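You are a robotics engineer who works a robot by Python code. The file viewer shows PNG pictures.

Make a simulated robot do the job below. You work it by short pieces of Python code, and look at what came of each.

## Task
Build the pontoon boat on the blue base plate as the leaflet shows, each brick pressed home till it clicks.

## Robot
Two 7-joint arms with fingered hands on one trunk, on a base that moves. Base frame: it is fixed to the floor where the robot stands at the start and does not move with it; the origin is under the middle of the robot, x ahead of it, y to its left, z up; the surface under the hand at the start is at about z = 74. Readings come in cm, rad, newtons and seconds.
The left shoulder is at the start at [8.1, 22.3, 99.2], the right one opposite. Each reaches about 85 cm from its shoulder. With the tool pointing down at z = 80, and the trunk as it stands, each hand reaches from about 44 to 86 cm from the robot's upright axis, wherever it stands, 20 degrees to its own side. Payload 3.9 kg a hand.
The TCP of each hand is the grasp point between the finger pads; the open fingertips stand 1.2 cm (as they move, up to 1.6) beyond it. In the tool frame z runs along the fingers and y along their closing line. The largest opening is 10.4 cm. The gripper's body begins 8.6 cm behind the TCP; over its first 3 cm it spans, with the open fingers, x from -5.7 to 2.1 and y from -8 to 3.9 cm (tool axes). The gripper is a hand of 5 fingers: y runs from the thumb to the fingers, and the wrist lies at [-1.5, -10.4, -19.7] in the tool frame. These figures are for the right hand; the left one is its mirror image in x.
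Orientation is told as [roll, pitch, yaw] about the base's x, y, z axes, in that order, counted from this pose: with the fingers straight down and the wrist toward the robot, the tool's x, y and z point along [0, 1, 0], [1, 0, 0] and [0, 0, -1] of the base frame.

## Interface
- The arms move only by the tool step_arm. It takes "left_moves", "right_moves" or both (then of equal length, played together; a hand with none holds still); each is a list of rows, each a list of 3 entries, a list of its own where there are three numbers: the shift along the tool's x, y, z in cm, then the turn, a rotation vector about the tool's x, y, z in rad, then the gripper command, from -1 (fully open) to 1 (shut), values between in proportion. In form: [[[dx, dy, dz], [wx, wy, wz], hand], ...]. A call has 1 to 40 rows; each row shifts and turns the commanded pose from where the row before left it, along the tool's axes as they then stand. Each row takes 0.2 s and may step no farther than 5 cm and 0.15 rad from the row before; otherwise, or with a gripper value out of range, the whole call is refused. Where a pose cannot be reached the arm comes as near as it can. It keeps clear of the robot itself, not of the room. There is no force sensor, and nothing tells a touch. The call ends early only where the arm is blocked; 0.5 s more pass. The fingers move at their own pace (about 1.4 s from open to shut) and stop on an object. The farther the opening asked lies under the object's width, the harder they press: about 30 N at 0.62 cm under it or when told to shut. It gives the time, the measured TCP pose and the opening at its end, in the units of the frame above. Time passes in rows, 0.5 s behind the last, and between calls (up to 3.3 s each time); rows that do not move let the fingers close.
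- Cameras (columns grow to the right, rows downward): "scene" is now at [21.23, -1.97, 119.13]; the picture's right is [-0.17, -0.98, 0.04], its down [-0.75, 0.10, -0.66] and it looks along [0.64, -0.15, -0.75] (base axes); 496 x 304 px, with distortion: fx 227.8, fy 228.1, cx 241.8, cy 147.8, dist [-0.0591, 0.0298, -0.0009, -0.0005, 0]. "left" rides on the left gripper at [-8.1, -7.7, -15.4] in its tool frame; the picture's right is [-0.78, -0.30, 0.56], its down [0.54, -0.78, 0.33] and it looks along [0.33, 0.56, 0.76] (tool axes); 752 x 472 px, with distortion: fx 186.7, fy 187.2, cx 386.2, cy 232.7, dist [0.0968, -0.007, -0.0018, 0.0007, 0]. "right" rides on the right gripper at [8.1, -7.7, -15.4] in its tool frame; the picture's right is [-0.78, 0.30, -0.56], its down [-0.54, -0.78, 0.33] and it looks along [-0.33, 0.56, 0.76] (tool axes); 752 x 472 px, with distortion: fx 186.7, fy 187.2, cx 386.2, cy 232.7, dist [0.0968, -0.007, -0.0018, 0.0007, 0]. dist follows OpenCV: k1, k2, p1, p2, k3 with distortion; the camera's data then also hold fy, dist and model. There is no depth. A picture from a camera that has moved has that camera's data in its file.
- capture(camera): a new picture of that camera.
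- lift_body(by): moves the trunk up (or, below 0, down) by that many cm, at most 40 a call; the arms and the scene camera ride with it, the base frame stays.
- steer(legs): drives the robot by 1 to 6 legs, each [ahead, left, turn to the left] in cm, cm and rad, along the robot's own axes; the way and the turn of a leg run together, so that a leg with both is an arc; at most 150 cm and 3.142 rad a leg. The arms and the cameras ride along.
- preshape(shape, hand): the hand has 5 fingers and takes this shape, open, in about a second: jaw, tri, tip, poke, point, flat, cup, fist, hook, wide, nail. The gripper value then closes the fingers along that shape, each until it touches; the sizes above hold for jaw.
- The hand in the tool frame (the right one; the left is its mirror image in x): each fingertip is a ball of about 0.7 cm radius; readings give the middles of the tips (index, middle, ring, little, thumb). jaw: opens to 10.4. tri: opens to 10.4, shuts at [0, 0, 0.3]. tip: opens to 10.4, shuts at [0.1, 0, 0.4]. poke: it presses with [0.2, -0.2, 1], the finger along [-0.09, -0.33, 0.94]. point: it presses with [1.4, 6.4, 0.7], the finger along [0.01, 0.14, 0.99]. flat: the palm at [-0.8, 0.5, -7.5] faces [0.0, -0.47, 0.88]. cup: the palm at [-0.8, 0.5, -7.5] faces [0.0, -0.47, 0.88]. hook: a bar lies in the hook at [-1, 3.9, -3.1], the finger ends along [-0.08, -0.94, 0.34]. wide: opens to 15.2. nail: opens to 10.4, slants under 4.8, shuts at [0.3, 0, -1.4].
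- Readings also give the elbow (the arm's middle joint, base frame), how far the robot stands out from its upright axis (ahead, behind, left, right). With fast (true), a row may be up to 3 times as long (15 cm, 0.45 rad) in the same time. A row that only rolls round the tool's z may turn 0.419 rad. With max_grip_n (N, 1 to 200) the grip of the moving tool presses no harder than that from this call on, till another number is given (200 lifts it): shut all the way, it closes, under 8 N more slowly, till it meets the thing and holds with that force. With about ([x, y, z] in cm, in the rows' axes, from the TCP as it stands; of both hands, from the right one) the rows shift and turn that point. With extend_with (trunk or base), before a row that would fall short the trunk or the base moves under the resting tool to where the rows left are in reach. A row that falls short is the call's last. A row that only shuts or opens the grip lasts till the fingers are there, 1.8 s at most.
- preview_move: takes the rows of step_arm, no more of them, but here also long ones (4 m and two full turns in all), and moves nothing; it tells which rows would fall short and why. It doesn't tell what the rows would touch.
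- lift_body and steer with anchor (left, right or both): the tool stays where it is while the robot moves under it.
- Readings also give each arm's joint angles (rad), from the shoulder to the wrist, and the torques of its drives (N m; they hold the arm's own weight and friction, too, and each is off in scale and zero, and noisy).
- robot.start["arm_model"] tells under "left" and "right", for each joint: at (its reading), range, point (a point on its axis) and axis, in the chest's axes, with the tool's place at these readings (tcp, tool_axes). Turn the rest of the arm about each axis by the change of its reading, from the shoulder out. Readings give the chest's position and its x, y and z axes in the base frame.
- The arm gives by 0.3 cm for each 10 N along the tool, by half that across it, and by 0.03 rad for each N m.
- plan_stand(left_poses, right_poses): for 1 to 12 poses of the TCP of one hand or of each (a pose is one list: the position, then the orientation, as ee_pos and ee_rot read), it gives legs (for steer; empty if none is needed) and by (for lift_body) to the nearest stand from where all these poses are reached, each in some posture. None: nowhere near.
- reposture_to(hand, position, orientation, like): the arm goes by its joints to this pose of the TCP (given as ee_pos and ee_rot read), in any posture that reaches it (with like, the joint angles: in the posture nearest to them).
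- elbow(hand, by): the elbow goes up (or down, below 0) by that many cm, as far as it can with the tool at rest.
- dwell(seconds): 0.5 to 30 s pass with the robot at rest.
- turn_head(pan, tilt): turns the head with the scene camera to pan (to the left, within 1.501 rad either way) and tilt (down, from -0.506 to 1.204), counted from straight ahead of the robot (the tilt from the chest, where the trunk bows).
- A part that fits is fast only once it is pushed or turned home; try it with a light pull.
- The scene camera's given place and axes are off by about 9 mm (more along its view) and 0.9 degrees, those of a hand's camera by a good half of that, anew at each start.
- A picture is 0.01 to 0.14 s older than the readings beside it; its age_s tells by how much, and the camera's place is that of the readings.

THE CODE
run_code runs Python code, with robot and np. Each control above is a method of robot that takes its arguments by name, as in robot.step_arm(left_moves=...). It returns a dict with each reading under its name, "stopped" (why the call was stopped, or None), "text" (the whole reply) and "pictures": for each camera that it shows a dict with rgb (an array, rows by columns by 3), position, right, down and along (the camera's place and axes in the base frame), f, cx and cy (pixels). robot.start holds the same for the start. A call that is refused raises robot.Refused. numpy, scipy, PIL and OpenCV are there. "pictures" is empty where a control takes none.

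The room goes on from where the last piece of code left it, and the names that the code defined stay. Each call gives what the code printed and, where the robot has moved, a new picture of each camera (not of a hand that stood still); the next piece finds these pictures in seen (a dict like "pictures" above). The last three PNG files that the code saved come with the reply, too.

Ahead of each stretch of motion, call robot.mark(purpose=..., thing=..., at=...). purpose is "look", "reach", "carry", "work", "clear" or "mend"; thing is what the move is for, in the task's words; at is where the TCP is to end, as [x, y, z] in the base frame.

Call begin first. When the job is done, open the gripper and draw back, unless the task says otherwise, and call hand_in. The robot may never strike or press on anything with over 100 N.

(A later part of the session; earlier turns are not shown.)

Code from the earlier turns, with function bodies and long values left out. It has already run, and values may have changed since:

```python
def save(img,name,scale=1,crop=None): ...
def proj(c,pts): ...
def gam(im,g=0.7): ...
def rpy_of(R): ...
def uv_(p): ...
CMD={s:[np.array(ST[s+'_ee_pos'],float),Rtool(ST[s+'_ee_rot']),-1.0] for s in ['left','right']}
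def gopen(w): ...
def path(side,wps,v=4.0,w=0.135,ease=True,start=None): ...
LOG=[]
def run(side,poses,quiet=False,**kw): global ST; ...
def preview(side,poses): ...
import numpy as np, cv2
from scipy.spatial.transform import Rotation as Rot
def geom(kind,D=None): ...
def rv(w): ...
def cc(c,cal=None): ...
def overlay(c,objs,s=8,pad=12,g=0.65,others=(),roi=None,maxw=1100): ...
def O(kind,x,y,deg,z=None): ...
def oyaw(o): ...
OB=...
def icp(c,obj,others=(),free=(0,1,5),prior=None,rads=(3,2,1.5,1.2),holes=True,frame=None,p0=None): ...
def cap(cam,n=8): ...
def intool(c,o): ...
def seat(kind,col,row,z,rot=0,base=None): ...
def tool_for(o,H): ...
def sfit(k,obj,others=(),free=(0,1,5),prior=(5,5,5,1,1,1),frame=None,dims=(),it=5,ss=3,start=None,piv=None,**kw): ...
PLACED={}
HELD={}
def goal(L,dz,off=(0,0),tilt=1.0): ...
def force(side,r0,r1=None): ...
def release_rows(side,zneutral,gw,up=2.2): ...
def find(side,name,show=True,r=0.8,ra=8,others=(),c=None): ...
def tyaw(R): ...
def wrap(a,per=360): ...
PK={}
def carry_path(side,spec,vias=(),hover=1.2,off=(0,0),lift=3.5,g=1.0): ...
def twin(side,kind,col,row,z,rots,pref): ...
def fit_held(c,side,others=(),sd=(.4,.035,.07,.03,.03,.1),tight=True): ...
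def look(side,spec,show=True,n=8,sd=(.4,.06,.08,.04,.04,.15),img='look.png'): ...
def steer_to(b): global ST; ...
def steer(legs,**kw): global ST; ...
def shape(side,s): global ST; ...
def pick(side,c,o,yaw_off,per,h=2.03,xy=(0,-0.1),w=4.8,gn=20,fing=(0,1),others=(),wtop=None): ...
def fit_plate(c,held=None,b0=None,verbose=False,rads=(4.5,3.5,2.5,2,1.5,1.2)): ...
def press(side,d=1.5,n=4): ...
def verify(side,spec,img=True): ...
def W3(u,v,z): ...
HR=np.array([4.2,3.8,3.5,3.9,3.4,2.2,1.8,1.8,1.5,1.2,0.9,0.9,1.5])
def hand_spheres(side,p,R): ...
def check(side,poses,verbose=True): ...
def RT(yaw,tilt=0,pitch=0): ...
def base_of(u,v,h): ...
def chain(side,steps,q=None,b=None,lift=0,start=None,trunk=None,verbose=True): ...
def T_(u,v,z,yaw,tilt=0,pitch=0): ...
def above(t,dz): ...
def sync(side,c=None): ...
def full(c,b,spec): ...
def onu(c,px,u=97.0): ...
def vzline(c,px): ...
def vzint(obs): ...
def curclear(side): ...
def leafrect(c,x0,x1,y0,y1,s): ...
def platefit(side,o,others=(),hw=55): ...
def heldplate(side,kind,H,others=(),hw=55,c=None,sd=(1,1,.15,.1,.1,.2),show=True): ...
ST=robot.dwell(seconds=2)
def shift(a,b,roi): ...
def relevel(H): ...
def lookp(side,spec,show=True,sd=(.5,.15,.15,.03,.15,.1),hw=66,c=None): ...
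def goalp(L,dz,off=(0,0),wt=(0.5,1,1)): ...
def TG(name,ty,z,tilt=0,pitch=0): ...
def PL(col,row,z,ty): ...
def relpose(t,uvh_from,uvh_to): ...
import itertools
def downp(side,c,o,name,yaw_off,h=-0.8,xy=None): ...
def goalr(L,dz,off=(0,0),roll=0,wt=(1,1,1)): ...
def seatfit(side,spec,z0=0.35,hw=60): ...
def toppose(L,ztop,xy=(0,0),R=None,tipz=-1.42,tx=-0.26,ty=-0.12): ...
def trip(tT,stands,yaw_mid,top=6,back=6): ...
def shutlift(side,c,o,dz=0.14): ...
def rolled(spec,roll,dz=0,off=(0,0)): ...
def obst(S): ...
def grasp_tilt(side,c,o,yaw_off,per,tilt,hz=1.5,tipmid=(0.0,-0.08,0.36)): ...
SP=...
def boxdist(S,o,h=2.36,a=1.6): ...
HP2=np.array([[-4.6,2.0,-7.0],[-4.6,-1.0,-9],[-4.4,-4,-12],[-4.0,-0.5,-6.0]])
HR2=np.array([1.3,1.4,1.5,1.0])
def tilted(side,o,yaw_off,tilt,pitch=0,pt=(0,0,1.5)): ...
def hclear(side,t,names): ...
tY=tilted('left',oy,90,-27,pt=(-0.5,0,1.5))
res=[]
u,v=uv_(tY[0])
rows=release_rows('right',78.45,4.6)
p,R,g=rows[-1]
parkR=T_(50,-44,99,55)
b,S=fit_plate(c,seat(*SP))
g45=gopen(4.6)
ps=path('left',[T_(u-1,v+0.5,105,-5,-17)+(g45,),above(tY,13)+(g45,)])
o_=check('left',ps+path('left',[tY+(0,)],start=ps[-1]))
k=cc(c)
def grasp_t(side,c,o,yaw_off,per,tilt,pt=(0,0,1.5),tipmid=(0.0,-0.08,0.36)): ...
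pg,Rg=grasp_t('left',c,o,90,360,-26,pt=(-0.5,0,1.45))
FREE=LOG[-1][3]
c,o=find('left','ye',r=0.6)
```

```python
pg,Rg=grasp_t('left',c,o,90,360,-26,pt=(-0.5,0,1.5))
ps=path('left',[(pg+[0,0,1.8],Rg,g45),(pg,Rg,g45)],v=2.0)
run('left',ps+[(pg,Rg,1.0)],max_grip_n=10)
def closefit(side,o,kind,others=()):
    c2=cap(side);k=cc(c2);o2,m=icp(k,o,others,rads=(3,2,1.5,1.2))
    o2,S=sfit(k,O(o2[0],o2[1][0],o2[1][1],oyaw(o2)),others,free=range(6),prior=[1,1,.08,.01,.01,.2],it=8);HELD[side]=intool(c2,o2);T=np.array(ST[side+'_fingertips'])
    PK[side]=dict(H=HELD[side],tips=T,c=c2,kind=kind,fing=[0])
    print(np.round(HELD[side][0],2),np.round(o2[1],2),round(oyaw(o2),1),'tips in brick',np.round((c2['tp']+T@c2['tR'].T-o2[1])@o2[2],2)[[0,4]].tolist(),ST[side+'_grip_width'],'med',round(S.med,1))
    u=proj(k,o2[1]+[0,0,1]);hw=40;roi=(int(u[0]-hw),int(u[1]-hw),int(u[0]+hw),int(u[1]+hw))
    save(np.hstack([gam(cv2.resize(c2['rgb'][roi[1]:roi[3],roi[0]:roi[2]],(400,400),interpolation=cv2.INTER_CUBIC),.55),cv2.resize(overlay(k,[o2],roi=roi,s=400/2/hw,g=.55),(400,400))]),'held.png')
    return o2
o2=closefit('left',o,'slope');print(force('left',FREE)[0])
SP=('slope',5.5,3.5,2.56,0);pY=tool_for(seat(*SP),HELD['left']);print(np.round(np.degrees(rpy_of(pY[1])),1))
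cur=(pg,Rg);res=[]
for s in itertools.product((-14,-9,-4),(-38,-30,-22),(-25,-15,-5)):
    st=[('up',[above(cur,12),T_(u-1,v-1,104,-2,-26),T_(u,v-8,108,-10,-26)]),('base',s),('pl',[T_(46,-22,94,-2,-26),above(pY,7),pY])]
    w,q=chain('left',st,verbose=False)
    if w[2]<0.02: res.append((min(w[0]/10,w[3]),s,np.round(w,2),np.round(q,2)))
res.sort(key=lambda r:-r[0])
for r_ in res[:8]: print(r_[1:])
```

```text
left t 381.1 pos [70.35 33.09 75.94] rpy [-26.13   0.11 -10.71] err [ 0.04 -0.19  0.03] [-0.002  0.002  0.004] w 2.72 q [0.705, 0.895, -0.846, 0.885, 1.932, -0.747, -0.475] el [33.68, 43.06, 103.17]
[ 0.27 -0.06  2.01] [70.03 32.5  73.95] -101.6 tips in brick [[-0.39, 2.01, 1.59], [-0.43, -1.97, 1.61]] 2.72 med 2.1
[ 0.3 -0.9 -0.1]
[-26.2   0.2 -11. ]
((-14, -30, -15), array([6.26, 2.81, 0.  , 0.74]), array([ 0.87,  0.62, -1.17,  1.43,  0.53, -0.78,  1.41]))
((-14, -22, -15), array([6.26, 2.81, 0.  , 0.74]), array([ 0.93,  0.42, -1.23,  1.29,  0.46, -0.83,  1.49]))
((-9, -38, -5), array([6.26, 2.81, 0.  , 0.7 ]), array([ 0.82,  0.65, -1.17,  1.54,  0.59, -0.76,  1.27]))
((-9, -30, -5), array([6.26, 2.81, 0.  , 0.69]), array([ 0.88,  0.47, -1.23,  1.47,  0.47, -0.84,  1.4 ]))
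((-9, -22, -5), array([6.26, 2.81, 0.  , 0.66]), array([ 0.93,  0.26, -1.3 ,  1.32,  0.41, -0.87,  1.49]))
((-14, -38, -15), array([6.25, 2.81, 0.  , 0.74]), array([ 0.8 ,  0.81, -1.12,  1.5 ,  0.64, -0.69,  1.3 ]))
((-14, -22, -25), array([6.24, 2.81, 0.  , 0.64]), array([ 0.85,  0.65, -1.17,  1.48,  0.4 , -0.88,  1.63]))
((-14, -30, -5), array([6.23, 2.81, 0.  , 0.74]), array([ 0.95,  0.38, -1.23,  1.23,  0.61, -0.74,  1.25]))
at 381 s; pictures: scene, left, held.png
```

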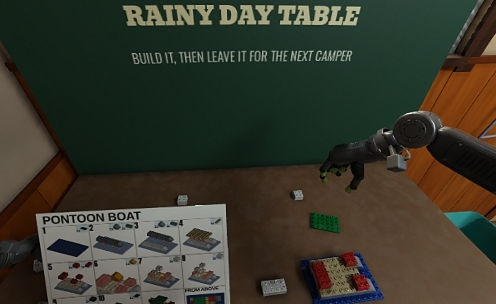

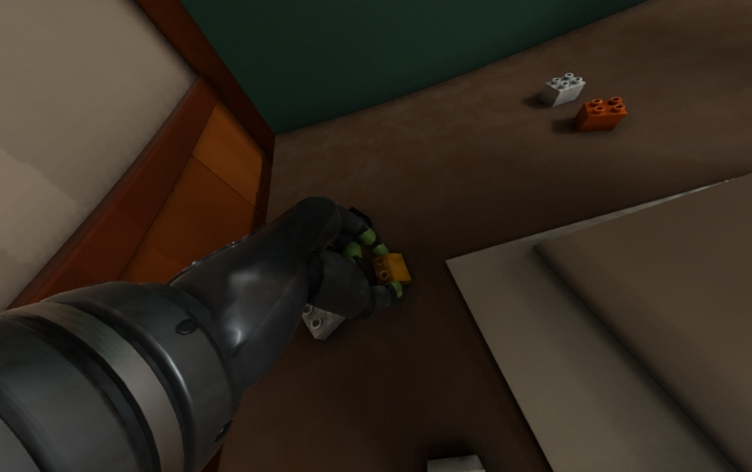

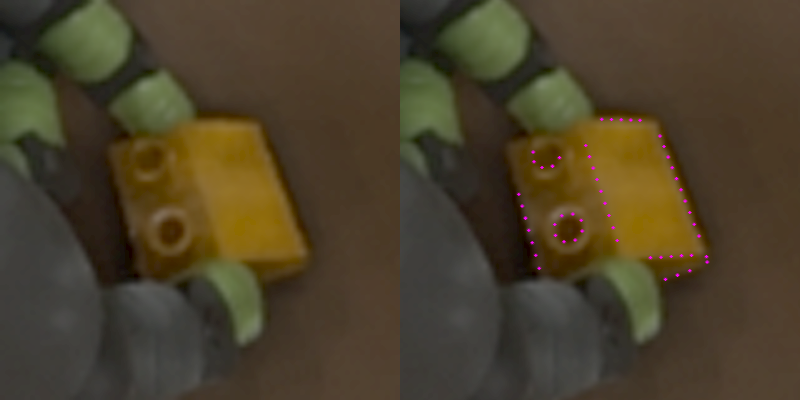

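```python
robot.mark(purpose='carry',thing='yellow slope',at=[float(x) for x in np.round(pY[0],1)])
up=[above(cur,12),T_(u-1,v-1,104,-2,-26),T_(u,v-7,108,-6,-26)]
print(chain('left',[('up',up),('base',(-9,-26,-6)),('pl',[T_(46,-22,94,-2,-26),above(pY,7),pY])])[0])
ok=run('left',path('left',[t_+(1.0,) for t_ in up],v=3.8),max_grip_n=10);assert ok and ST['left_grip_width']>2
steer([steer_to(base_of(-9,-26,-6))]);sync('left')
c=cap('left');oh,Sh=fit_held(c,'left',sd=(.2,.08,.15,.04,.12,.08));HELD['left']=intool(c,oh);print(np.round(HELD['left'][0],2),np.round(np.degrees(Rot.from_matrix(oh[2]).as_euler('xyz')),1),Sh.med)
pY=tool_for(seat(*SP),HELD['left']);print(np.round(np.degrees(rpy_of(pY[1])),1))
pY=(pY[0],RT(np.degrees(rpy_of(pY[1]))[2],np.clip(np.degrees(rpy_of(pY[1]))[0],-30,-20)))
ps=path('left',[T_(46,-22,94,-2,-26)+(1,),above(pY,7)+(1,),above(pY,2.6)+(1,)],v=3.8);o_=check('left',ps);preview('left',ps)
```

```text
up 11 arm 7.4 hand 2.8 err 0.000 margin 0.77/0.77 [ 1.23  1.13 -0.86  1.43  1.72 -1.24  0.17] elz 115
base (-9, -26, -6) clear 6.2 tcp uv [48.  4.] 108 yaw -17
pl 14 arm 18.3 hand 6.6 err 0.000 margin 0.67/0.79 [ 0.9   0.39 -1.26  1.42  0.43 -0.87  1.46] elz 100
[np.float64(6.246348185450794), np.float64(2.8144299928402985), np.float64(1.0049523878129213e-06), np.float64(0.6685428491602139)]
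left t 384.1 pos [ 68.86  26.71 107.94] rpy [-26.36   0.   -18.51] err [ 0.03 -0.01 -0.06] [-0.006  0.002  0.004] w 2.73 q [1.201, 1.119, -0.827, 1.421, 1.712, -1.239, 0.166] el [34.5, 47.25, 114.71]
steer stopped: None base [-14.27 -23.53] -18.5 uv [ -8.7 -26.1]
left t 386.9 pos [ 48.13  -6.85 108.01] rpy [-26.13   0.06 -29.62] err [ 0.18 -0.18  0.01] [-0.001  0.002 -0.001] w 2.64 q [1.201, 1.119, -0.827, 1.421, 1.71, -1.243, 0.166] el [18.13, 19.47, 114.92]
right t 386.9 pos [ 18.49 -70.87  99.65] rpy [ 0.   -0.11 26.41] err [-0.39  0.17  0.65] [ 0.001 -0.002 -0.004] w 4.72 q [1.094, 1.297, -0.983, 1.763, 1.707, -1.096, -0.412] el [-19.96, -77.73, 115.62]
[ 0.41 -0.09  1.97] [   0.2    2.4 -120.4] 5.950343169530136
[-28.4   0.4 -11. ]
clear arm 18.6 hand 6.4 | end arm 18.6 hand 20.9 | ikerr 0.000 margin 0.66 q end [ 0.89  0.41 -1.21  1.49  0.45 -0.89  1.44] elbow z 100
14 rows: every row is in reach
at 387 s; pictures: scene, right, left
```

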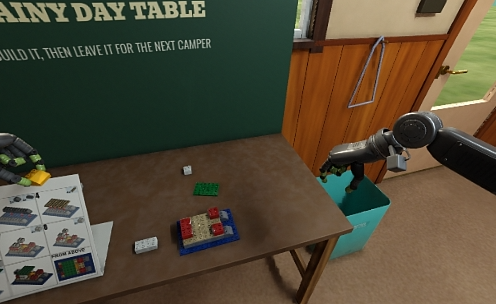

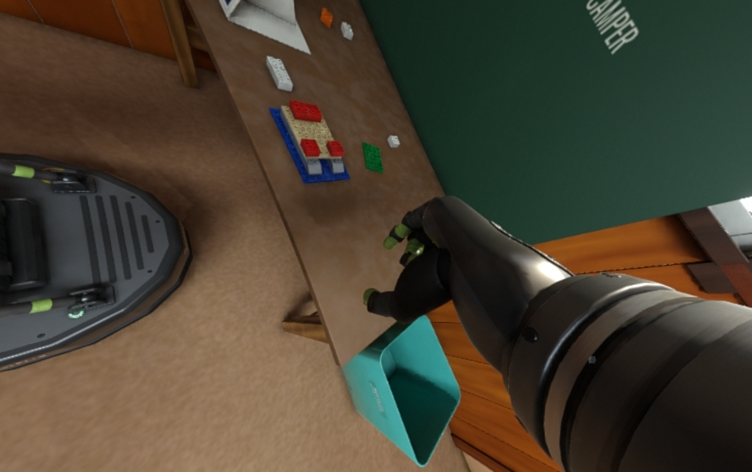

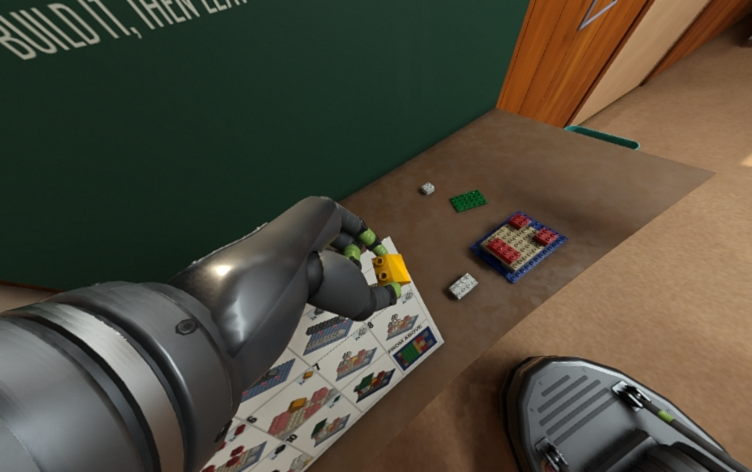

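```python
b,S=fit_plate(c,oh);print(np.round(b[1],2),oyaw(b));OB['base']=O('base',b[1][0],b[1][1],oyaw(b))
pY=tool_for(seat(*SP),HELD['left']);pY=(pY[0]+OB['base'][2]@[-0.3,0,0],RT(np.degrees(rpy_of(pY[1]))[2],-27.5))
ps=path('left',[T_(46,-22,94,-2,-27)+(1,),above(pY,7)+(1,),above(pY,2.7)+(1,)],v=3.8)
run('left',ps,max_grip_n=10);FREE=LOG[-1][3]
SDT=(.2,.06,.12,.03,.08,.08)
L=look('left',SP,sd=SDT)
```

```text
plate fit rms 0.39 [-0.126  0.334  0.24   0.001 -0.001 -0.004]
[ 38.93 -40.86  74.2 ] -101.97013900373149
left t 390.7 pos [ 39.27 -40.19  81.97] rpy [-27.33   0.   -11.17] err [ 0.06 -0.17  0.18] [ 0.003 -0.001 -0.   ] w 2.67 q [0.88, 0.426, -1.19, 1.51, 0.449, -0.913, 1.422] el [20.98, 0.59, 100.08]
  plate fit rms 0.36 [ 0.074 -0.471 -0.059 -0.     0.    -0.001]
offset [-0.546 -0.073  3.096] deg [ 0.48 -0.74  0.3 ] | if centred z=2.93 [-0.55  0.  ] | in hand [ 0.33 -0.09  1.95] med 3.5 | plate [ 39.01 -41.33  73.9 ] -102.03 3.7 | camTCP [ 39.25 -40.21  82.08] | tips [[0.04, 1.94, 0.37], [0.9, -0.24, -5.89], [0.05, -2.12, 0.28]]
at 391 s; pictures: scene, left, look.png
```

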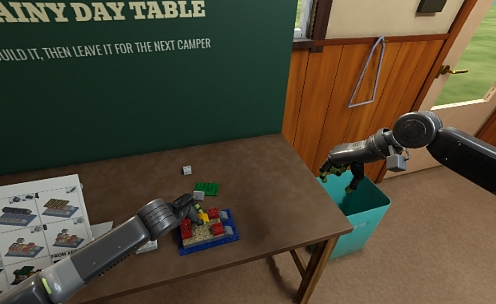

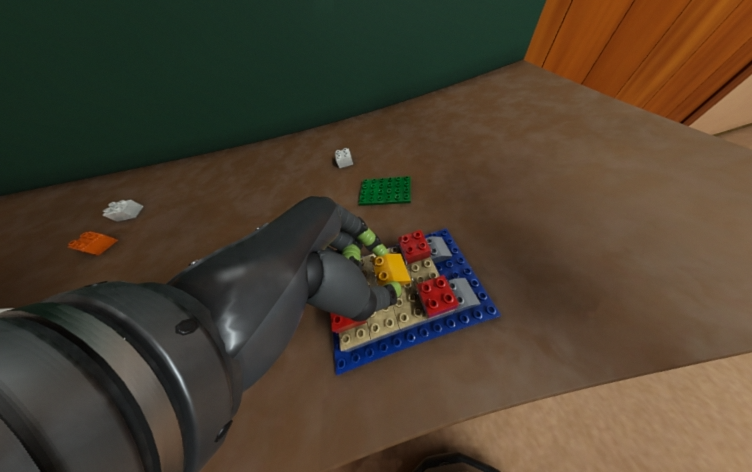

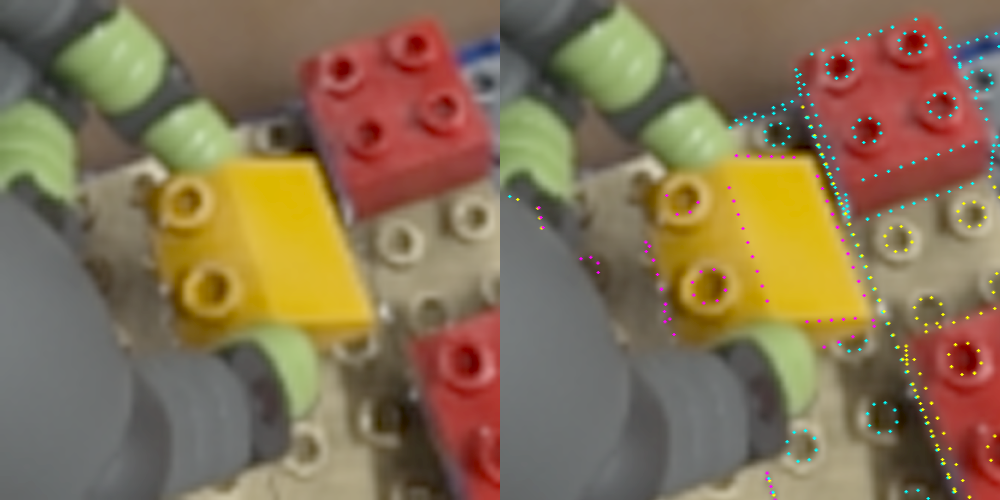

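```python
def buildclear(side,t,b=None):
    S=np.r_[hand_spheres(side,*t),(HP2*[1 if side=='right' else -1,1,1])@t[1].T+t[0]];r_=np.r_[HR,HR2];keep=[i for i in range(len(S)) if i not in (10,11)];out=[]
    for n,sp in PLACED.items():
        o=seat(*sp,base=b or OB['base']);g=geom(sp[0]);h=g['h']+0.44
        q=(S-o[1])@o[2];d=np.abs(q-[0,0,h/2])-[g['a'],g['b'],h/2];d=np.linalg.norm(np.maximum(d,0),axis=1)+np.minimum(d.max(1),0)-r_
        out.append((round(d[keep].min(),1),n,keep[d[keep].argmin()]))
    return sorted(out)[:3]
print(buildclear('left',tool_for(seat(*SP),HELD['left'])))
run('left',[goal(L,z,off=(x,0),tilt=0.6)+(1.0,) for z,x in ((2.3,-0.3),(1.4,-0.2),(0.8,-0.12))],max_grip_n=10)
print(force('left',FREE)[0]);L=look('left',SP,sd=SDT)
```

```text
[(np.float64(0.3), 'r24', 12), (np.float64(2.3), 't4', 12), (np.float64(2.5), 't2', 12)]
left t 391.8 pos [ 39.19 -40.55  79.88] rpy [-27.22   0.52 -11.23] err [-0.01 -0.08  0.38] [-0.002  0.005  0.004] w 2.67 q [0.855, 0.394, -1.197, 1.442, 0.431, -0.869, 1.414] el [20.76, -0.01, 99.08]
[ 0.7 -3.1 -2.2]
offset [-0.139 -0.004  0.83 ] deg [-0.34 -0.66  0.62] | if centred z=0.82 [-0.14 -0.  ] | in hand [ 0.32 -0.1   1.94] med 3.7 | plate [ 38.8  -41.17  73.98] -102.05 3.6 | camTCP [ 39.06 -40.47  79.89] | tips [[0.04, 1.94, 0.37], [0.9, -0.24, -5.89], [0.05, -2.12, 0.28]]
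at 392 s; pictures: scene, left, look.png
```

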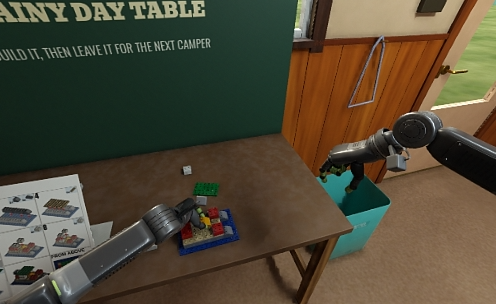

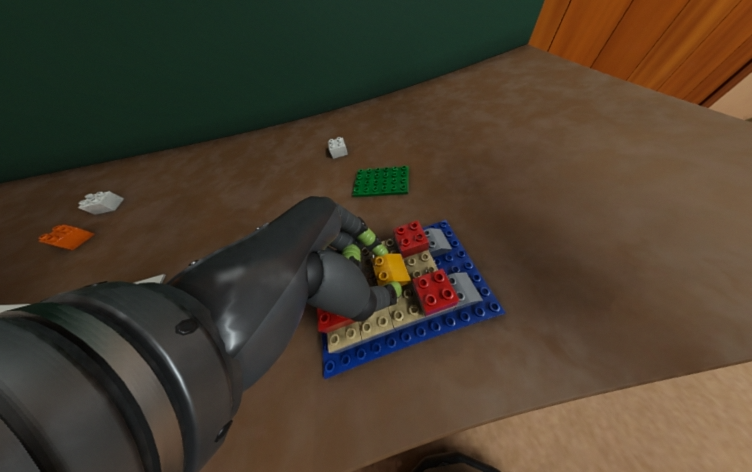

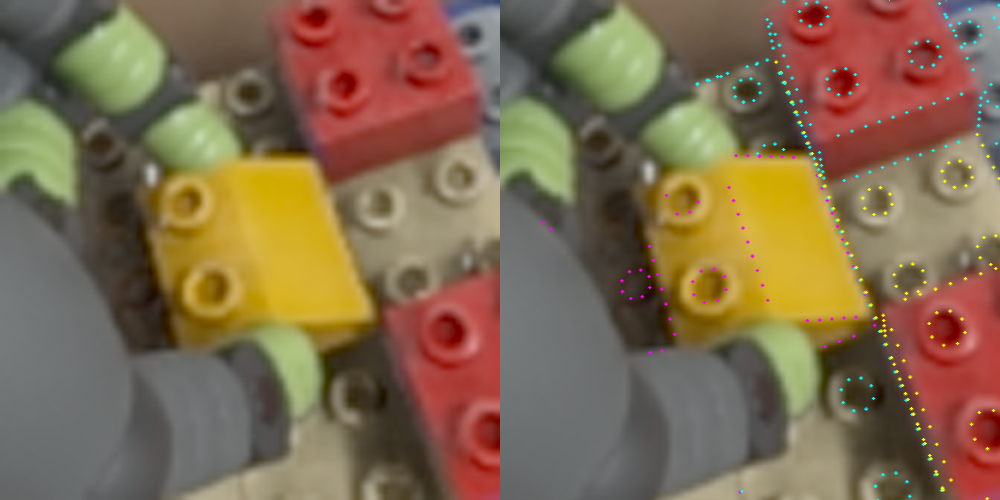

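```python
run('left',[goal(L,z,off=(x,0),tilt=0.6)+(1.0,) for z,x in ((0.62,-0.02),(0.45,0),(0.25,0))],max_grip_n=10)
print(force('left',FREE)[0]);L=look('left',SP,sd=SDT)
```

```text
left t 392.9 pos [ 39.14 -40.69  79.31] rpy [-26.64  -0.11 -12.15] err [-0.03 -0.07  0.39] [-0.    -0.003 -0.001] w 2.69 q [0.853, 0.389, -1.204, 1.428, 0.426, -0.85, 1.396] el [20.29, -0.18, 99.51]
[ 0.5 -3.  -4.8]
offset [-0.023 -0.014  0.419] deg [ 0.3  -0.22  0.12] | if centred z=0.39 [-0.02 -0.  ] | in hand [ 0.3  -0.09  1.94] med 3.6 | plate [ 39.15 -41.34  73.89] -102.12 3.5 | camTCP [ 39.35 -40.75  79.38] | tips [[0.04, 1.94, 0.37], [0.9, -0.24, -5.89], [0.05, -2.12, 0.28]]
at 393 s; pictures: scene, left, look.png
```

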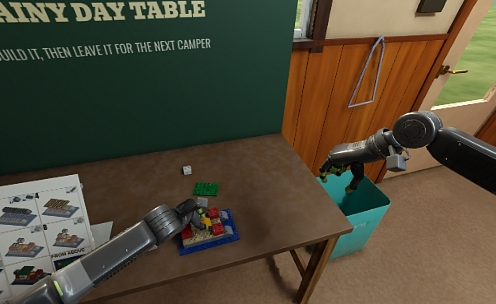

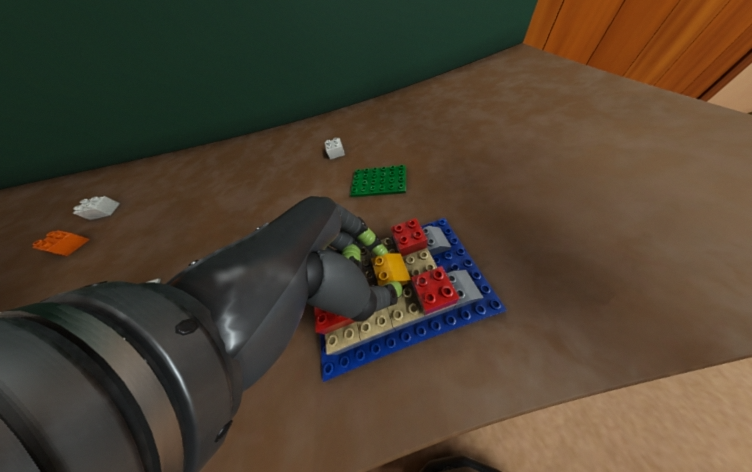

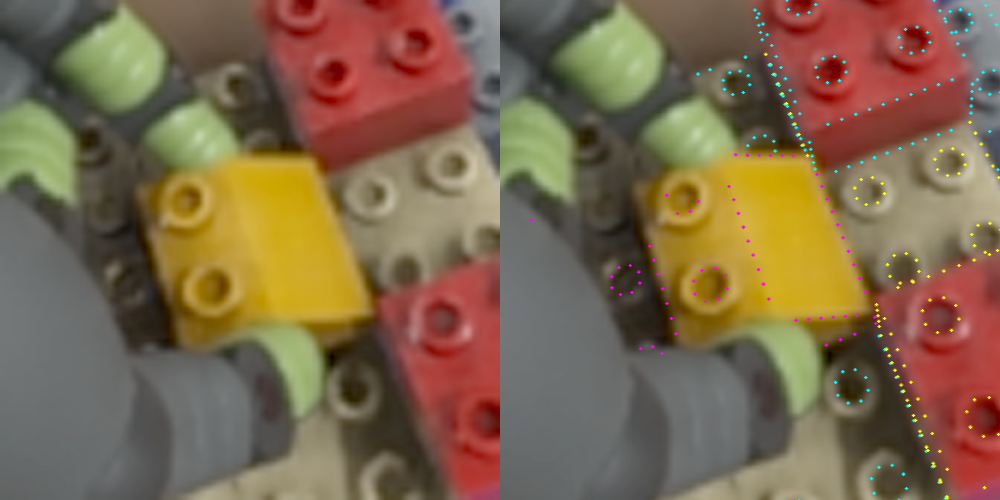

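```python
robot.mark(purpose='work',thing='yellow slope',at=[float(x) for x in np.round(CMD['left'][0]-[0,0,0.3],1)])
p,R,g=CMD['left'];tipm=np.array([0,0,0.35]);rows=[]
for z,a in ((0.1,0),(0.5,1.5),(0.9,3),(1.25,4),(1.5,4)):
    R2=R@rv([0,np.radians(a),0]);rows.append((p+R@tipm-R2@tipm-[0,0,z],R2,1))
run('left',rows,max_grip_n=200)
c,b,z=verify('left',SP);full(c,b,SP)
```

```text
left t 394.1 pos [ 39.2  -40.75  78.91] rpy [-23.2   -0.29 -12.38] err [ 0.03 -0.11  1.48] [-0.011 -0.004 -0.005] w 2.42 q [0.869, 0.358, -1.22, 1.398, 0.41, -0.897, 1.377] el [20.18, -1.38, 99.33]
F [  5.2  -8.4 -22.1] z (array([0.029]), np.float64(3.7)) z,tilt (array([0.065, 0.025, 0.006]), np.float64(3.7)) in hand [ 0.16 -0.03  1.91] tips [[-0.09, 1.99, 0.33], [0.9, -0.24, -5.89], [-0.1, -2.03, 0.24]] plate [ 38.98 -41.28  73.92] -102.08
  free fit [-0.03   0.024  0.04 ] [0.91 0.56 0.46] corner z (LN,LF,RN,RF) [ 0.03  0.08 -0.    0.05] cost 0.719
at 394 s; pictures: scene, left, look.png
```

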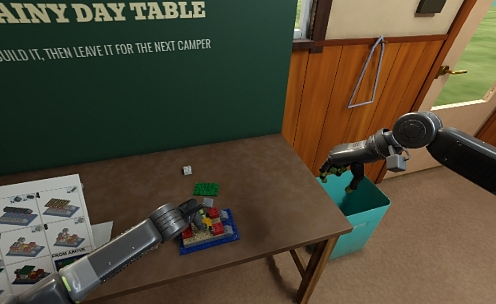

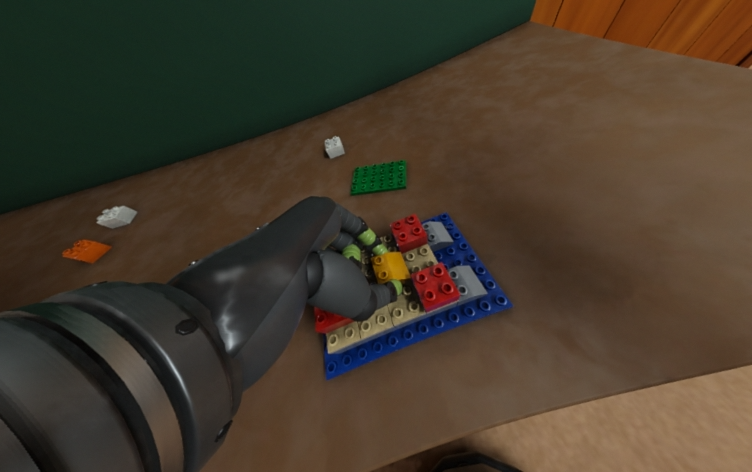

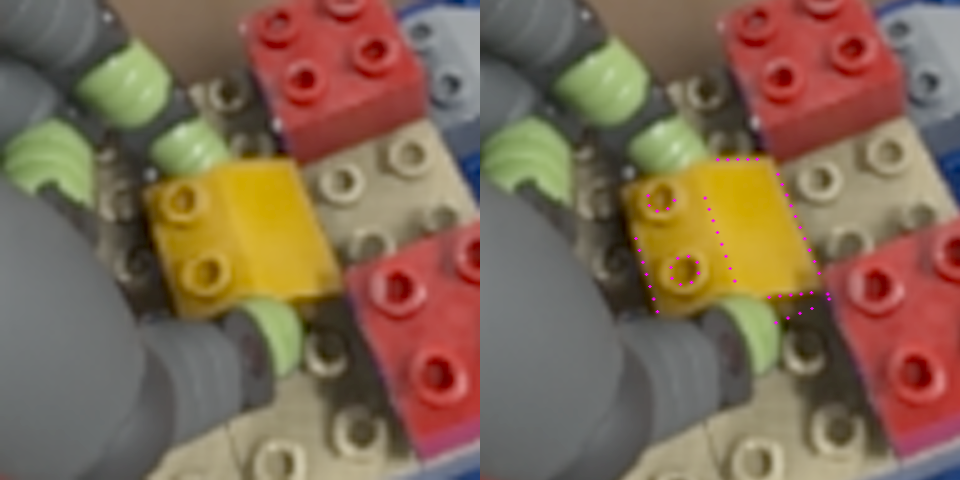

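```python
PLACED['ye']=SP;OB.pop('ye')
p,R,g=CMD['left']
parkL=T_(47,-19,109,-22)
for s in [(10,-2,8),(12,-4,6),(12,2,6)]:
    print(s);chain('left',[('park',[(p+[0,0,7],R),parkL]),('base',s),('base',(27,0,31))])
tW=TG('w1',-1.6,75.9);pW=PL(3.5,5.5,4.5,0);pW2=PL(3.5,1.5,4.5,0);tW2=TG('w2',87,75.9)
sync('right')
for s in [(10,-2,8),(12,-4,6),(12,2,6),(10,-8,10)]:
    print(s);chain('right',[('base',s),('w1',[above(tW,8),tW]),('pl',[above(tW,9),above(pW,7),pW])])
```

```text
(10, -2, 8)
park 11 arm 18.9 hand 19.6 err 0.000 margin 0.51/0.51 [ 1.46  0.62 -1.09  1.7   1.08 -1.49  0.69] elz 117
base (10, -2, 8) clear 7.2 tcp uv [62. 18.] 109 yaw -8
base (27, 0, 31) clear 7.9 tcp uv [67. 39.] 109 yaw 15
(12, -4, 6)
park 11 arm 18.9 hand 19.6 err 0.000 margin 0.51/0.51 [ 1.46  0.62 -1.09  1.7   1.08 -1.49  0.69] elz 117
base (12, -4, 6) clear 7.2 tcp uv [65. 14.] 109 yaw -10
base (27, 0, 31) clear 9.3 tcp uv [67. 39.] 109 yaw 15
(12, 2, 6)
park 11 arm 18.9 hand 19.6 err 0.000 margin 0.51/0.51 [ 1.46  0.62 -1.09  1.7   1.08 -1.49  0.69] elz 117
base (12, 2, 6) clear 7.2 tcp uv [65. 20.] 109 yaw -10
base (27, 0, 31) clear 9.3 tcp uv [67. 39.] 109 yaw 15
(10, -2, 8)
base (10, -2, 8) clear 25.2 tcp uv [ 60. -30.] 100 yaw 53
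w1 11 arm 25.7 hand 13.8 err 0.000 margin 0.81/0.87 [ 1.    0.64 -1.18  0.91  0.83 -0.72  0.6 ] elz 105
pl 13 arm 25.6 hand 13.8 err 0.000 margin 0.24/0.35 [ 0.61  1.3  -1.27  2.17  0.28 -0.97  1.41] elz 111
(12, -4, 6)
base (12, -4, 6) clear 29.1 tcp uv [ 61. -34.] 100 yaw 51
w1 11 arm 25.7 hand 13.8 err 0.000 margin 0.79/0.98 [ 0.98  0.62 -1.2   1.01  0.74 -0.77  0.71] elz 104
pl 13 arm 25.6 hand 13.8 err 0.000 margin 0.19/0.30 [ 0.61  1.23 -1.28  2.21  0.25 -1.06  1.41] elz 109
(12, 2, 6)
base (12, 2, 6) clear 23.4 tcp uv [ 61. -28.] 100 yaw 51
w1 11 arm 25.7 hand 13.8 err 0.000 margin 0.81/0.92 [ 0.97  0.7  -1.18  0.96  0.87 -0.7   0.54] elz 105
pl 13 arm 25.6 hand 13.8 err 0.000 margin 0.24/0.35 [ 0.58  1.4  -1.28  2.16  0.27 -0.84  1.4 ] elz 113
(10, -8, 10)
base (10, -8, 10) clear 29.4 tcp uv [ 61. -34.] 100 yaw 55
w1 11 arm 25.7 hand 13.8 err 0.000 margin 0.80/0.95 [ 0.99  0.61 -1.2   0.99  0.7  -0.79  0.78] elz 104
pl 13 arm 25.6 hand 13.8 err 0.000 margin 0.19/0.30 [ 0.63  1.17 -1.29  2.21  0.24 -1.16  1.47] elz 108
at 394 s; pictures: none, as the robot has not moved
```

```python
robot.mark(purpose='clear',thing='yellow slope',at=[float(x) for x in np.round(parkL[0],1)])
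rows=release_rows('left',78.65,4.5);p,R,g=rows[-1]
ps=rows+path('left',[(p+[0,0,5],R,g),parkL+(g,)],start=rows[-1]);check('left',ps);run('left',ps)
robot.mark(purpose='reach',thing='white 2x2 brick',at=[float(x) for x in np.round(tW[0],1)])
steer([steer_to(base_of(10,-2,8))]);sync('right')
g47=gopen(4.7)
ps=path('right',[above(tW,11)+(g47,),above(tW,4.2)+(g47,)]);o_=check('right',ps)
run('right',ps,max_grip_n=10);FREE=LOG[-1][3]
c,o=find('right','w1');print(np.round(intool(c,o)[0],2),c['tips'][[0,4]].tolist())
```

```text
clear arm 18.7 hand 19.6 | end arm 27.8 hand 19.6 | ikerr 0.000 margin 0.51 q end [ 1.46  0.62 -1.09  1.7   1.08 -1.49  0.69] elbow z 117
left t 397.9 pos [ 41.71 -28.92 109.27] rpy [ -0.34   0.   -34.49] err [ 0.02 -0.03  0.27] [-0.005  0.003  0.004] w 4.58 q [1.464, 0.632, -1.093, 1.717, 1.086, -1.487, 0.7] el [26.38, 5.44, 116.71]
steer stopped: None base [ 9.9  -4.11] -5.2 uv [10.6 -1.8]
left t 400.7 pos [ 65.21   3.99 109.19] rpy [ -0.23  -0.06 -20.57] err [-0.37  0.4   0.19] [-0.004  0.     0.014] w 4.58 q [1.464, 0.632, -1.093, 1.719, 1.084, -1.489, 0.702] el [42.22, 33.6, 116.69]
right t 400.7 pos [ 52.81 -42.4   99.67] rpy [-0.06  0.   40.22] err [ 0.28  0.32 -0.04] [-0.     0.001  0.008] w 4.72 q [1.096, 1.299, -0.979, 1.765, 1.707, -1.1, -0.41] el [16.61, -58.29, 115.17]
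clear arm 25.7 hand 13.8 | end arm 25.7 hand 13.8 | ikerr 0.000 margin 0.81 q end [ 1.04  0.72 -1.17  1.06  0.83 -0.82  0.64] elbow z 106
right t 403.2 pos [ 70.22 -44.75  80.16] rpy [  0.17   0.17 -14.27] err [0.21 0.21 0.06] [0.004 0.002 0.001] w 4.72 q [1.014, 0.709, -1.14, 1.063, 0.81, -0.827, 0.635] el [30.23, -48.13, 105.95]
w1 [ 70.18 -45.29  73.97] -14.2 med 3.2 rms 0.26
[-0.46  0.31  6.03] [[-0.03, 2.95, 0.39], [-0.03, -3.07, 0.22]]
at 403 s; pictures: scene, right, left, find.png
```

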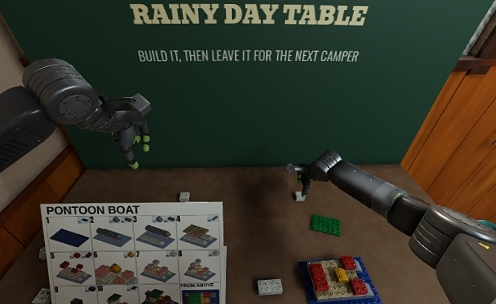

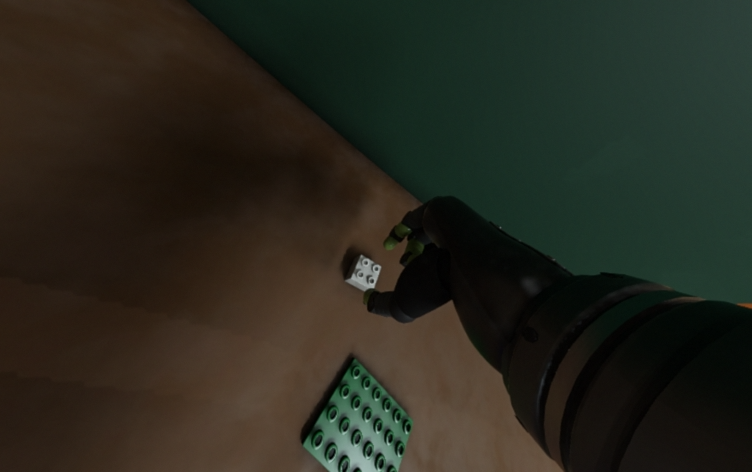

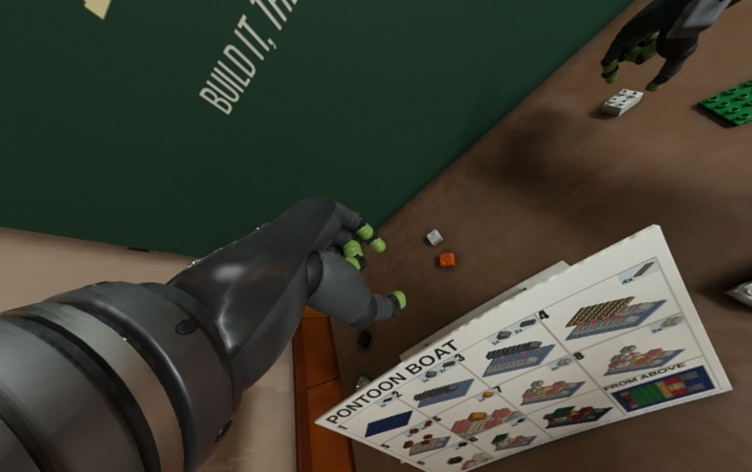

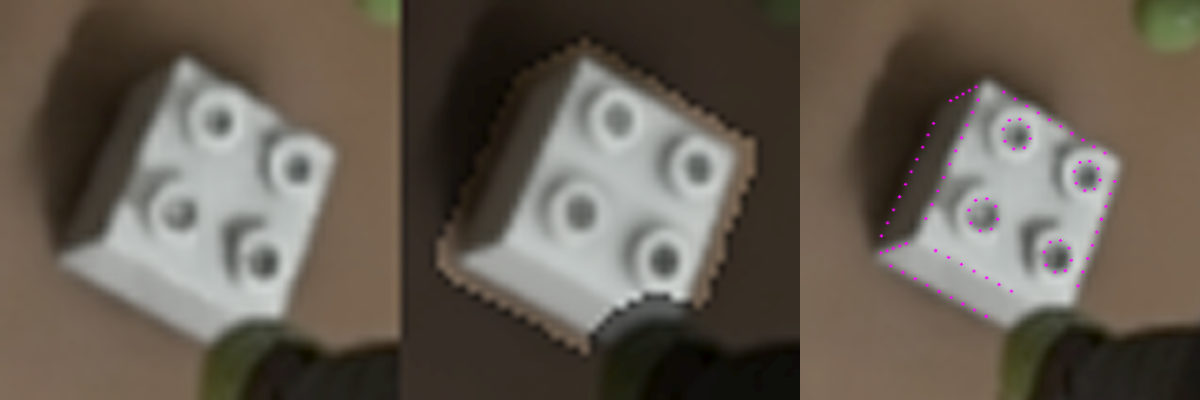

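```python
o2=pick('right',c,o,0,90,h=1.92,xy=(0,-0.1),w=4.6,gn=10,fing=(0,))
SP=twin('right','b22',3.5,5.5,2.56,(0,90,180,-90),-12);print(SP)
ps,pp,Rp=carry_path('right',SP,vias=[(W3(63,-28,86),-13)],hover=2.8,off=(0.35,0.1),lift=4)
o_=check('right',ps);print(np.round(pp,1),tyaw(Rp),buildclear('right',tool_for(seat(*SP),HELD['right'])))
assert o_[:,:2].min()>3 and ST['right_grip_width']>2
robot.mark(purpose='carry',thing='white 2x2 brick',at=[float(x) for x in np.round(pp-[0,0,2.8],1)])
run('right',ps,max_grip_n=10);FREE=LOG[-1][3]
L=look('right',SP,sd=SDT)
```

```text
right t 406.1 pos [ 70.31 -45.58  75.82] rpy [  0.17   0.17 -14.27] err [ 0.04 -0.08 -0.12] [ 0.004  0.002 -0.001] w 2.78 q [0.988, 0.651, -1.173, 0.92, 0.829, -0.712, 0.595] el [30.83, -46.51, 104.78]
in hand [0.11 0.07 1.93] yaw rel 0.5 tilt [0.3 0.2] z 73.97 tips [[0.01, 2.03, 0.36], [-0.01, -2.08, 0.31]] med 2.8
('b22', 3.5, 5.5, 2.56, 90)
clear arm 25.2 hand 13.5 | end arm 29.0 hand 20.5 | ikerr 0.000 margin 0.24 q end [ 0.63  1.38 -1.23  2.24  0.35 -0.99  1.39] elbow z 113
[ 42.7 -39.3  81.9] -12.603700096792497 [(np.float64(2.8), 'r1', 12), (np.float64(2.8), 'ye', 8), (np.float64(2.9), 'r24', 8)]
right t 409.7 pos [ 42.66 -39.35  81.92] rpy [  0.11   0.11 -12.38] err [-0.05 -0.09  0.03] [0.002 0.002 0.004] w 2.79 q [0.586, 1.361, -1.187, 2.238, 0.344, -0.997, 1.379] el [12.17, -58.65, 112.5]
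offset [ 0.312 -0.124  2.777] deg [-0.18 -0.53  0.36] | if centred z=2.97 [ 0.22 -0.22] | in hand [0.09 0.05 1.96] med 3.7 | plate [ 39.07 -41.28  73.83] -101.86 3.8 | camTCP [ 42.61 -39.17  81.77] | tips [[0.11, 1.98, 0.42], [-0.73, -0.2, -5.84], [-0.01, -2.08, 0.31]]
at 410 s; pictures: scene, right, held.png, look.png
```

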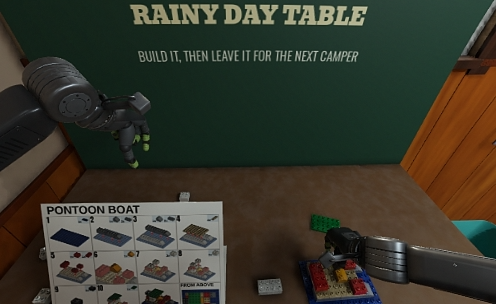

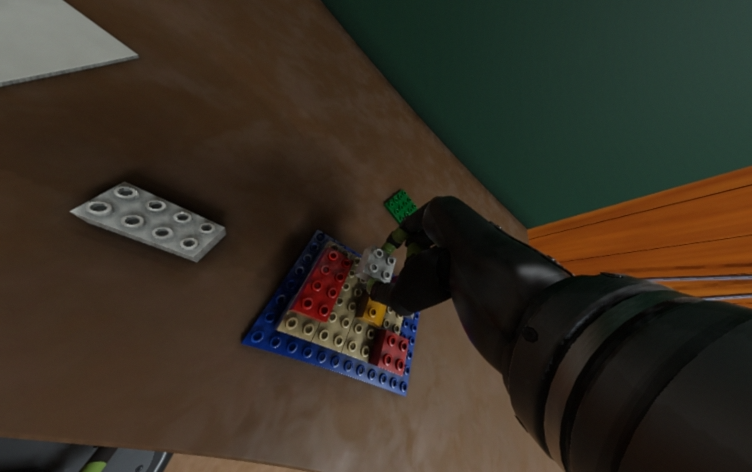

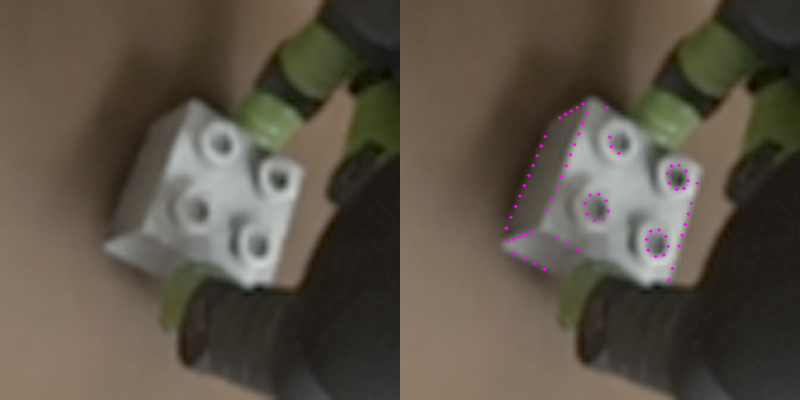

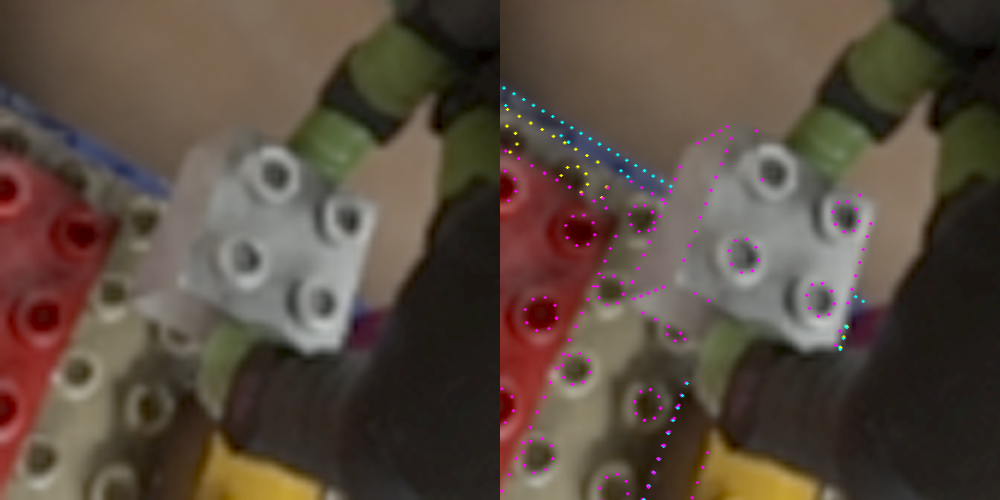

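```python
run('right',[goal(L,z,off=xy,tilt=0.6)+(1.0,) for z,xy in ((2.4,(0.28,0.22)),(1.6,(0.22,0.2)),(0.85,(0.15,0.14)))],max_grip_n=10)
print(force('right',FREE)[0]);L=look('right',SP,sd=SDT)
```

```text
right t 410.7 pos [ 43.06 -39.15  80.01] rpy [  0.52   0.11 -12.89] err [0.07 0.02 0.05] [0.004 0.003 0.001] w 2.75 q [0.613, 1.328, -1.253, 2.187, 0.3, -0.969, 1.419] el [12.69, -57.97, 111.5]
[-0.7 -0.   0.2]
offset [0.071 0.248 0.843] deg [-0.21 -0.26 -1.43] | if centred z=1.18 [-0.09  0.09] | in hand [0.11 0.04 1.96] med 3.6 | plate [ 39.06 -41.3   73.96] -101.81 3.7 | camTCP [ 43.01 -39.06  79.97] | tips [[0.11, 1.98, 0.42], [-0.73, -0.2, -5.84], [0.09, -2.13, 0.3]]
at 411 s; pictures: scene, right, look.png
```

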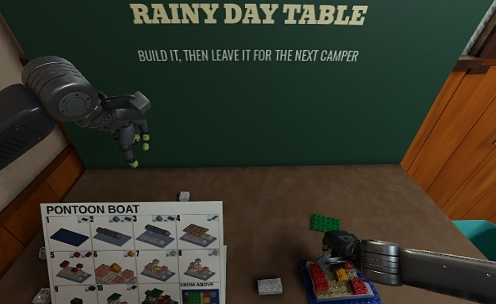

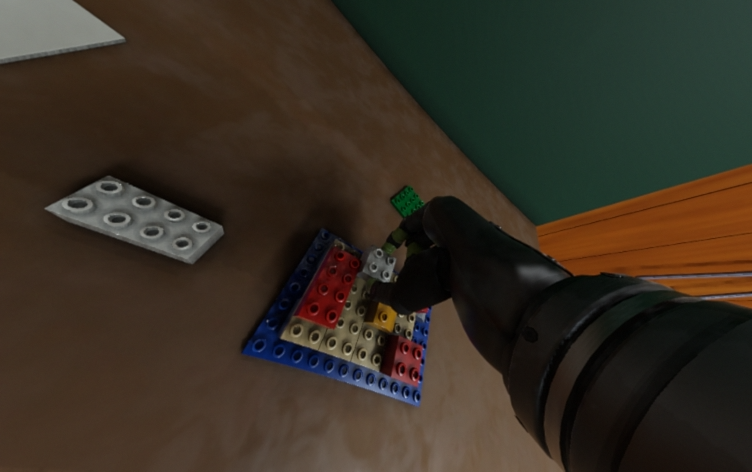

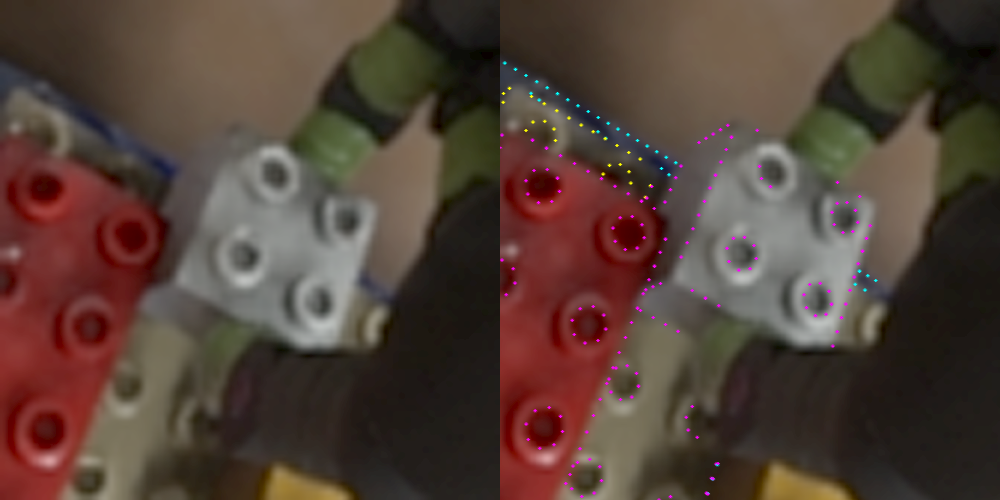

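```python
run('right',[goal(L,z,off=xy,tilt=0.6)+(1.0,) for z,xy in ((0.65,(0.03,0.03)),(0.45,(0.01,0.0)),(0.25,(0.0,0.0)))],max_grip_n=10)
print(force('right',FREE)[0]);L=look('right',SP,sd=SDT)
```

```text
right t 411.6 pos [ 42.86 -39.12  79.46] rpy [  0.46  -0.34 -11.4 ] err [ 0.1  -0.06  0.09] [-0.001 -0.002  0.002] w 2.75 q [0.595, 1.33, -1.26, 2.18, 0.267, -0.939, 1.419] el [12.83, -57.96, 111.27]
[-1.8  0.9  0.1]
offset [0.045 0.025 0.28 ] deg [ 0.38 -1.16  0.17] | if centred z=0.35 [ 0.01 -0.01] | in hand [0.08 0.06 1.97] med 4.7 | plate [ 39.04 -41.27  74.03] -101.86 3.7 | camTCP [ 42.75 -38.93  79.49] | tips [[-0.01, 1.98, 0.48], [-0.73, -0.2, -5.84], [0.09, -2.13, 0.3]]
at 412 s; pictures: scene, right, look.png
```

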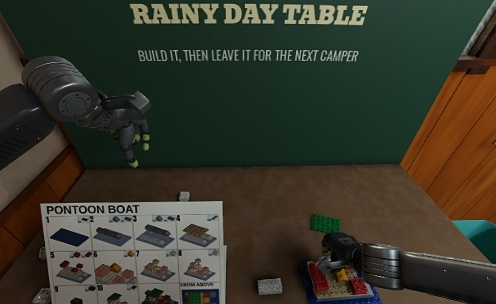

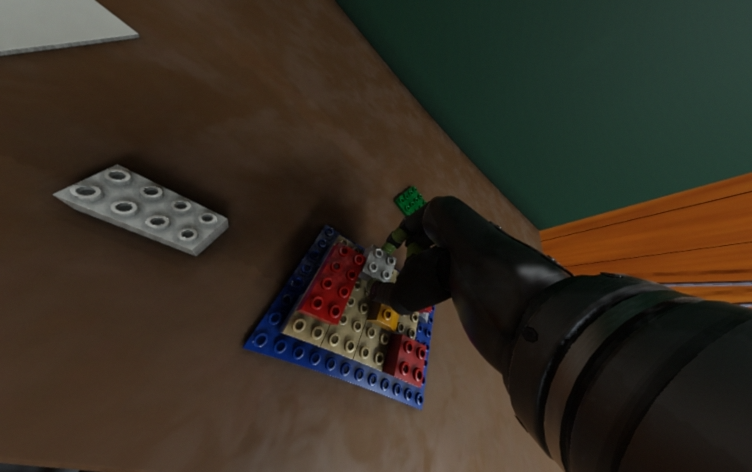

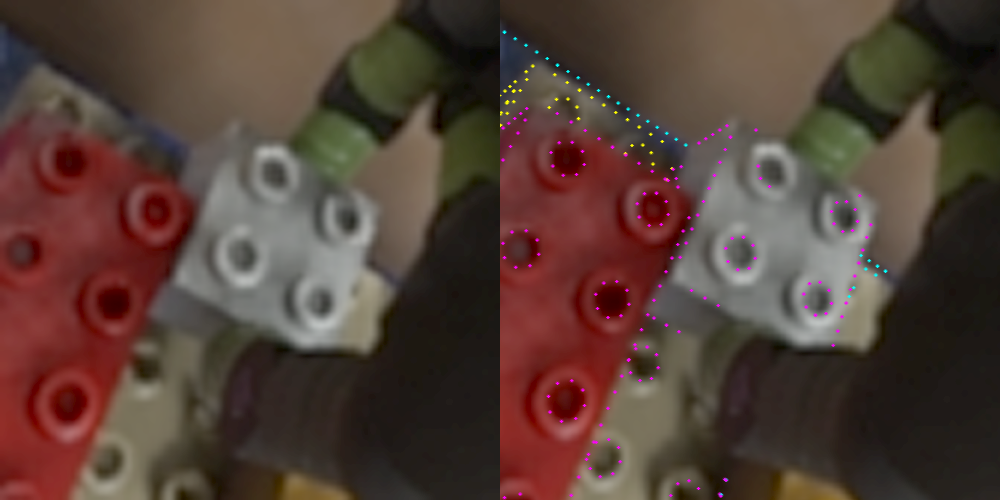

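```python
robot.mark(purpose='work',thing='white 2x2 brick',at=[float(x) for x in np.round(CMD['right'][0]-[0,0,0.3],1)])
press('right',1.6)
c,b,z=verify('right',SP);full(c,b,SP)
```

```text
right t 412.9 pos [ 42.71 -38.86  78.91] rpy [  0.57  -0.92 -11.46] err [-0.05  0.2   1.14] [-0.001 -0.012  0.001] w 2.47 q [0.579, 1.316, -1.26, 2.161, 0.237, -0.929, 1.431] el [12.92, -57.95, 111.16]
  plate fit rms 0.37 [ 0.028 -0.132 -0.095  0.003 -0.002  0.   ]
F [  3.3   2.7 -22.4] z (array([-0.011]), np.float64(3.3)) z,tilt (array([0.003, 0.003, 0.008]), np.float64(3.4)) in hand [0.08 0.07 1.72] tips [[-0.02, 2.0, 0.34], [-0.75, -0.24, -5.86], [0.06, -1.84, 0.19]] plate [ 39.07 -41.4   73.87] -101.85
  free fit [-0.029  0.014  0.01 ] [ 0.4   0.9  -0.14] corner z (LN,LF,RN,RF) [ 0.02  0.05 -0.03 -0.  ] cost 0.785
at 413 s; pictures: scene, right, look.png
```

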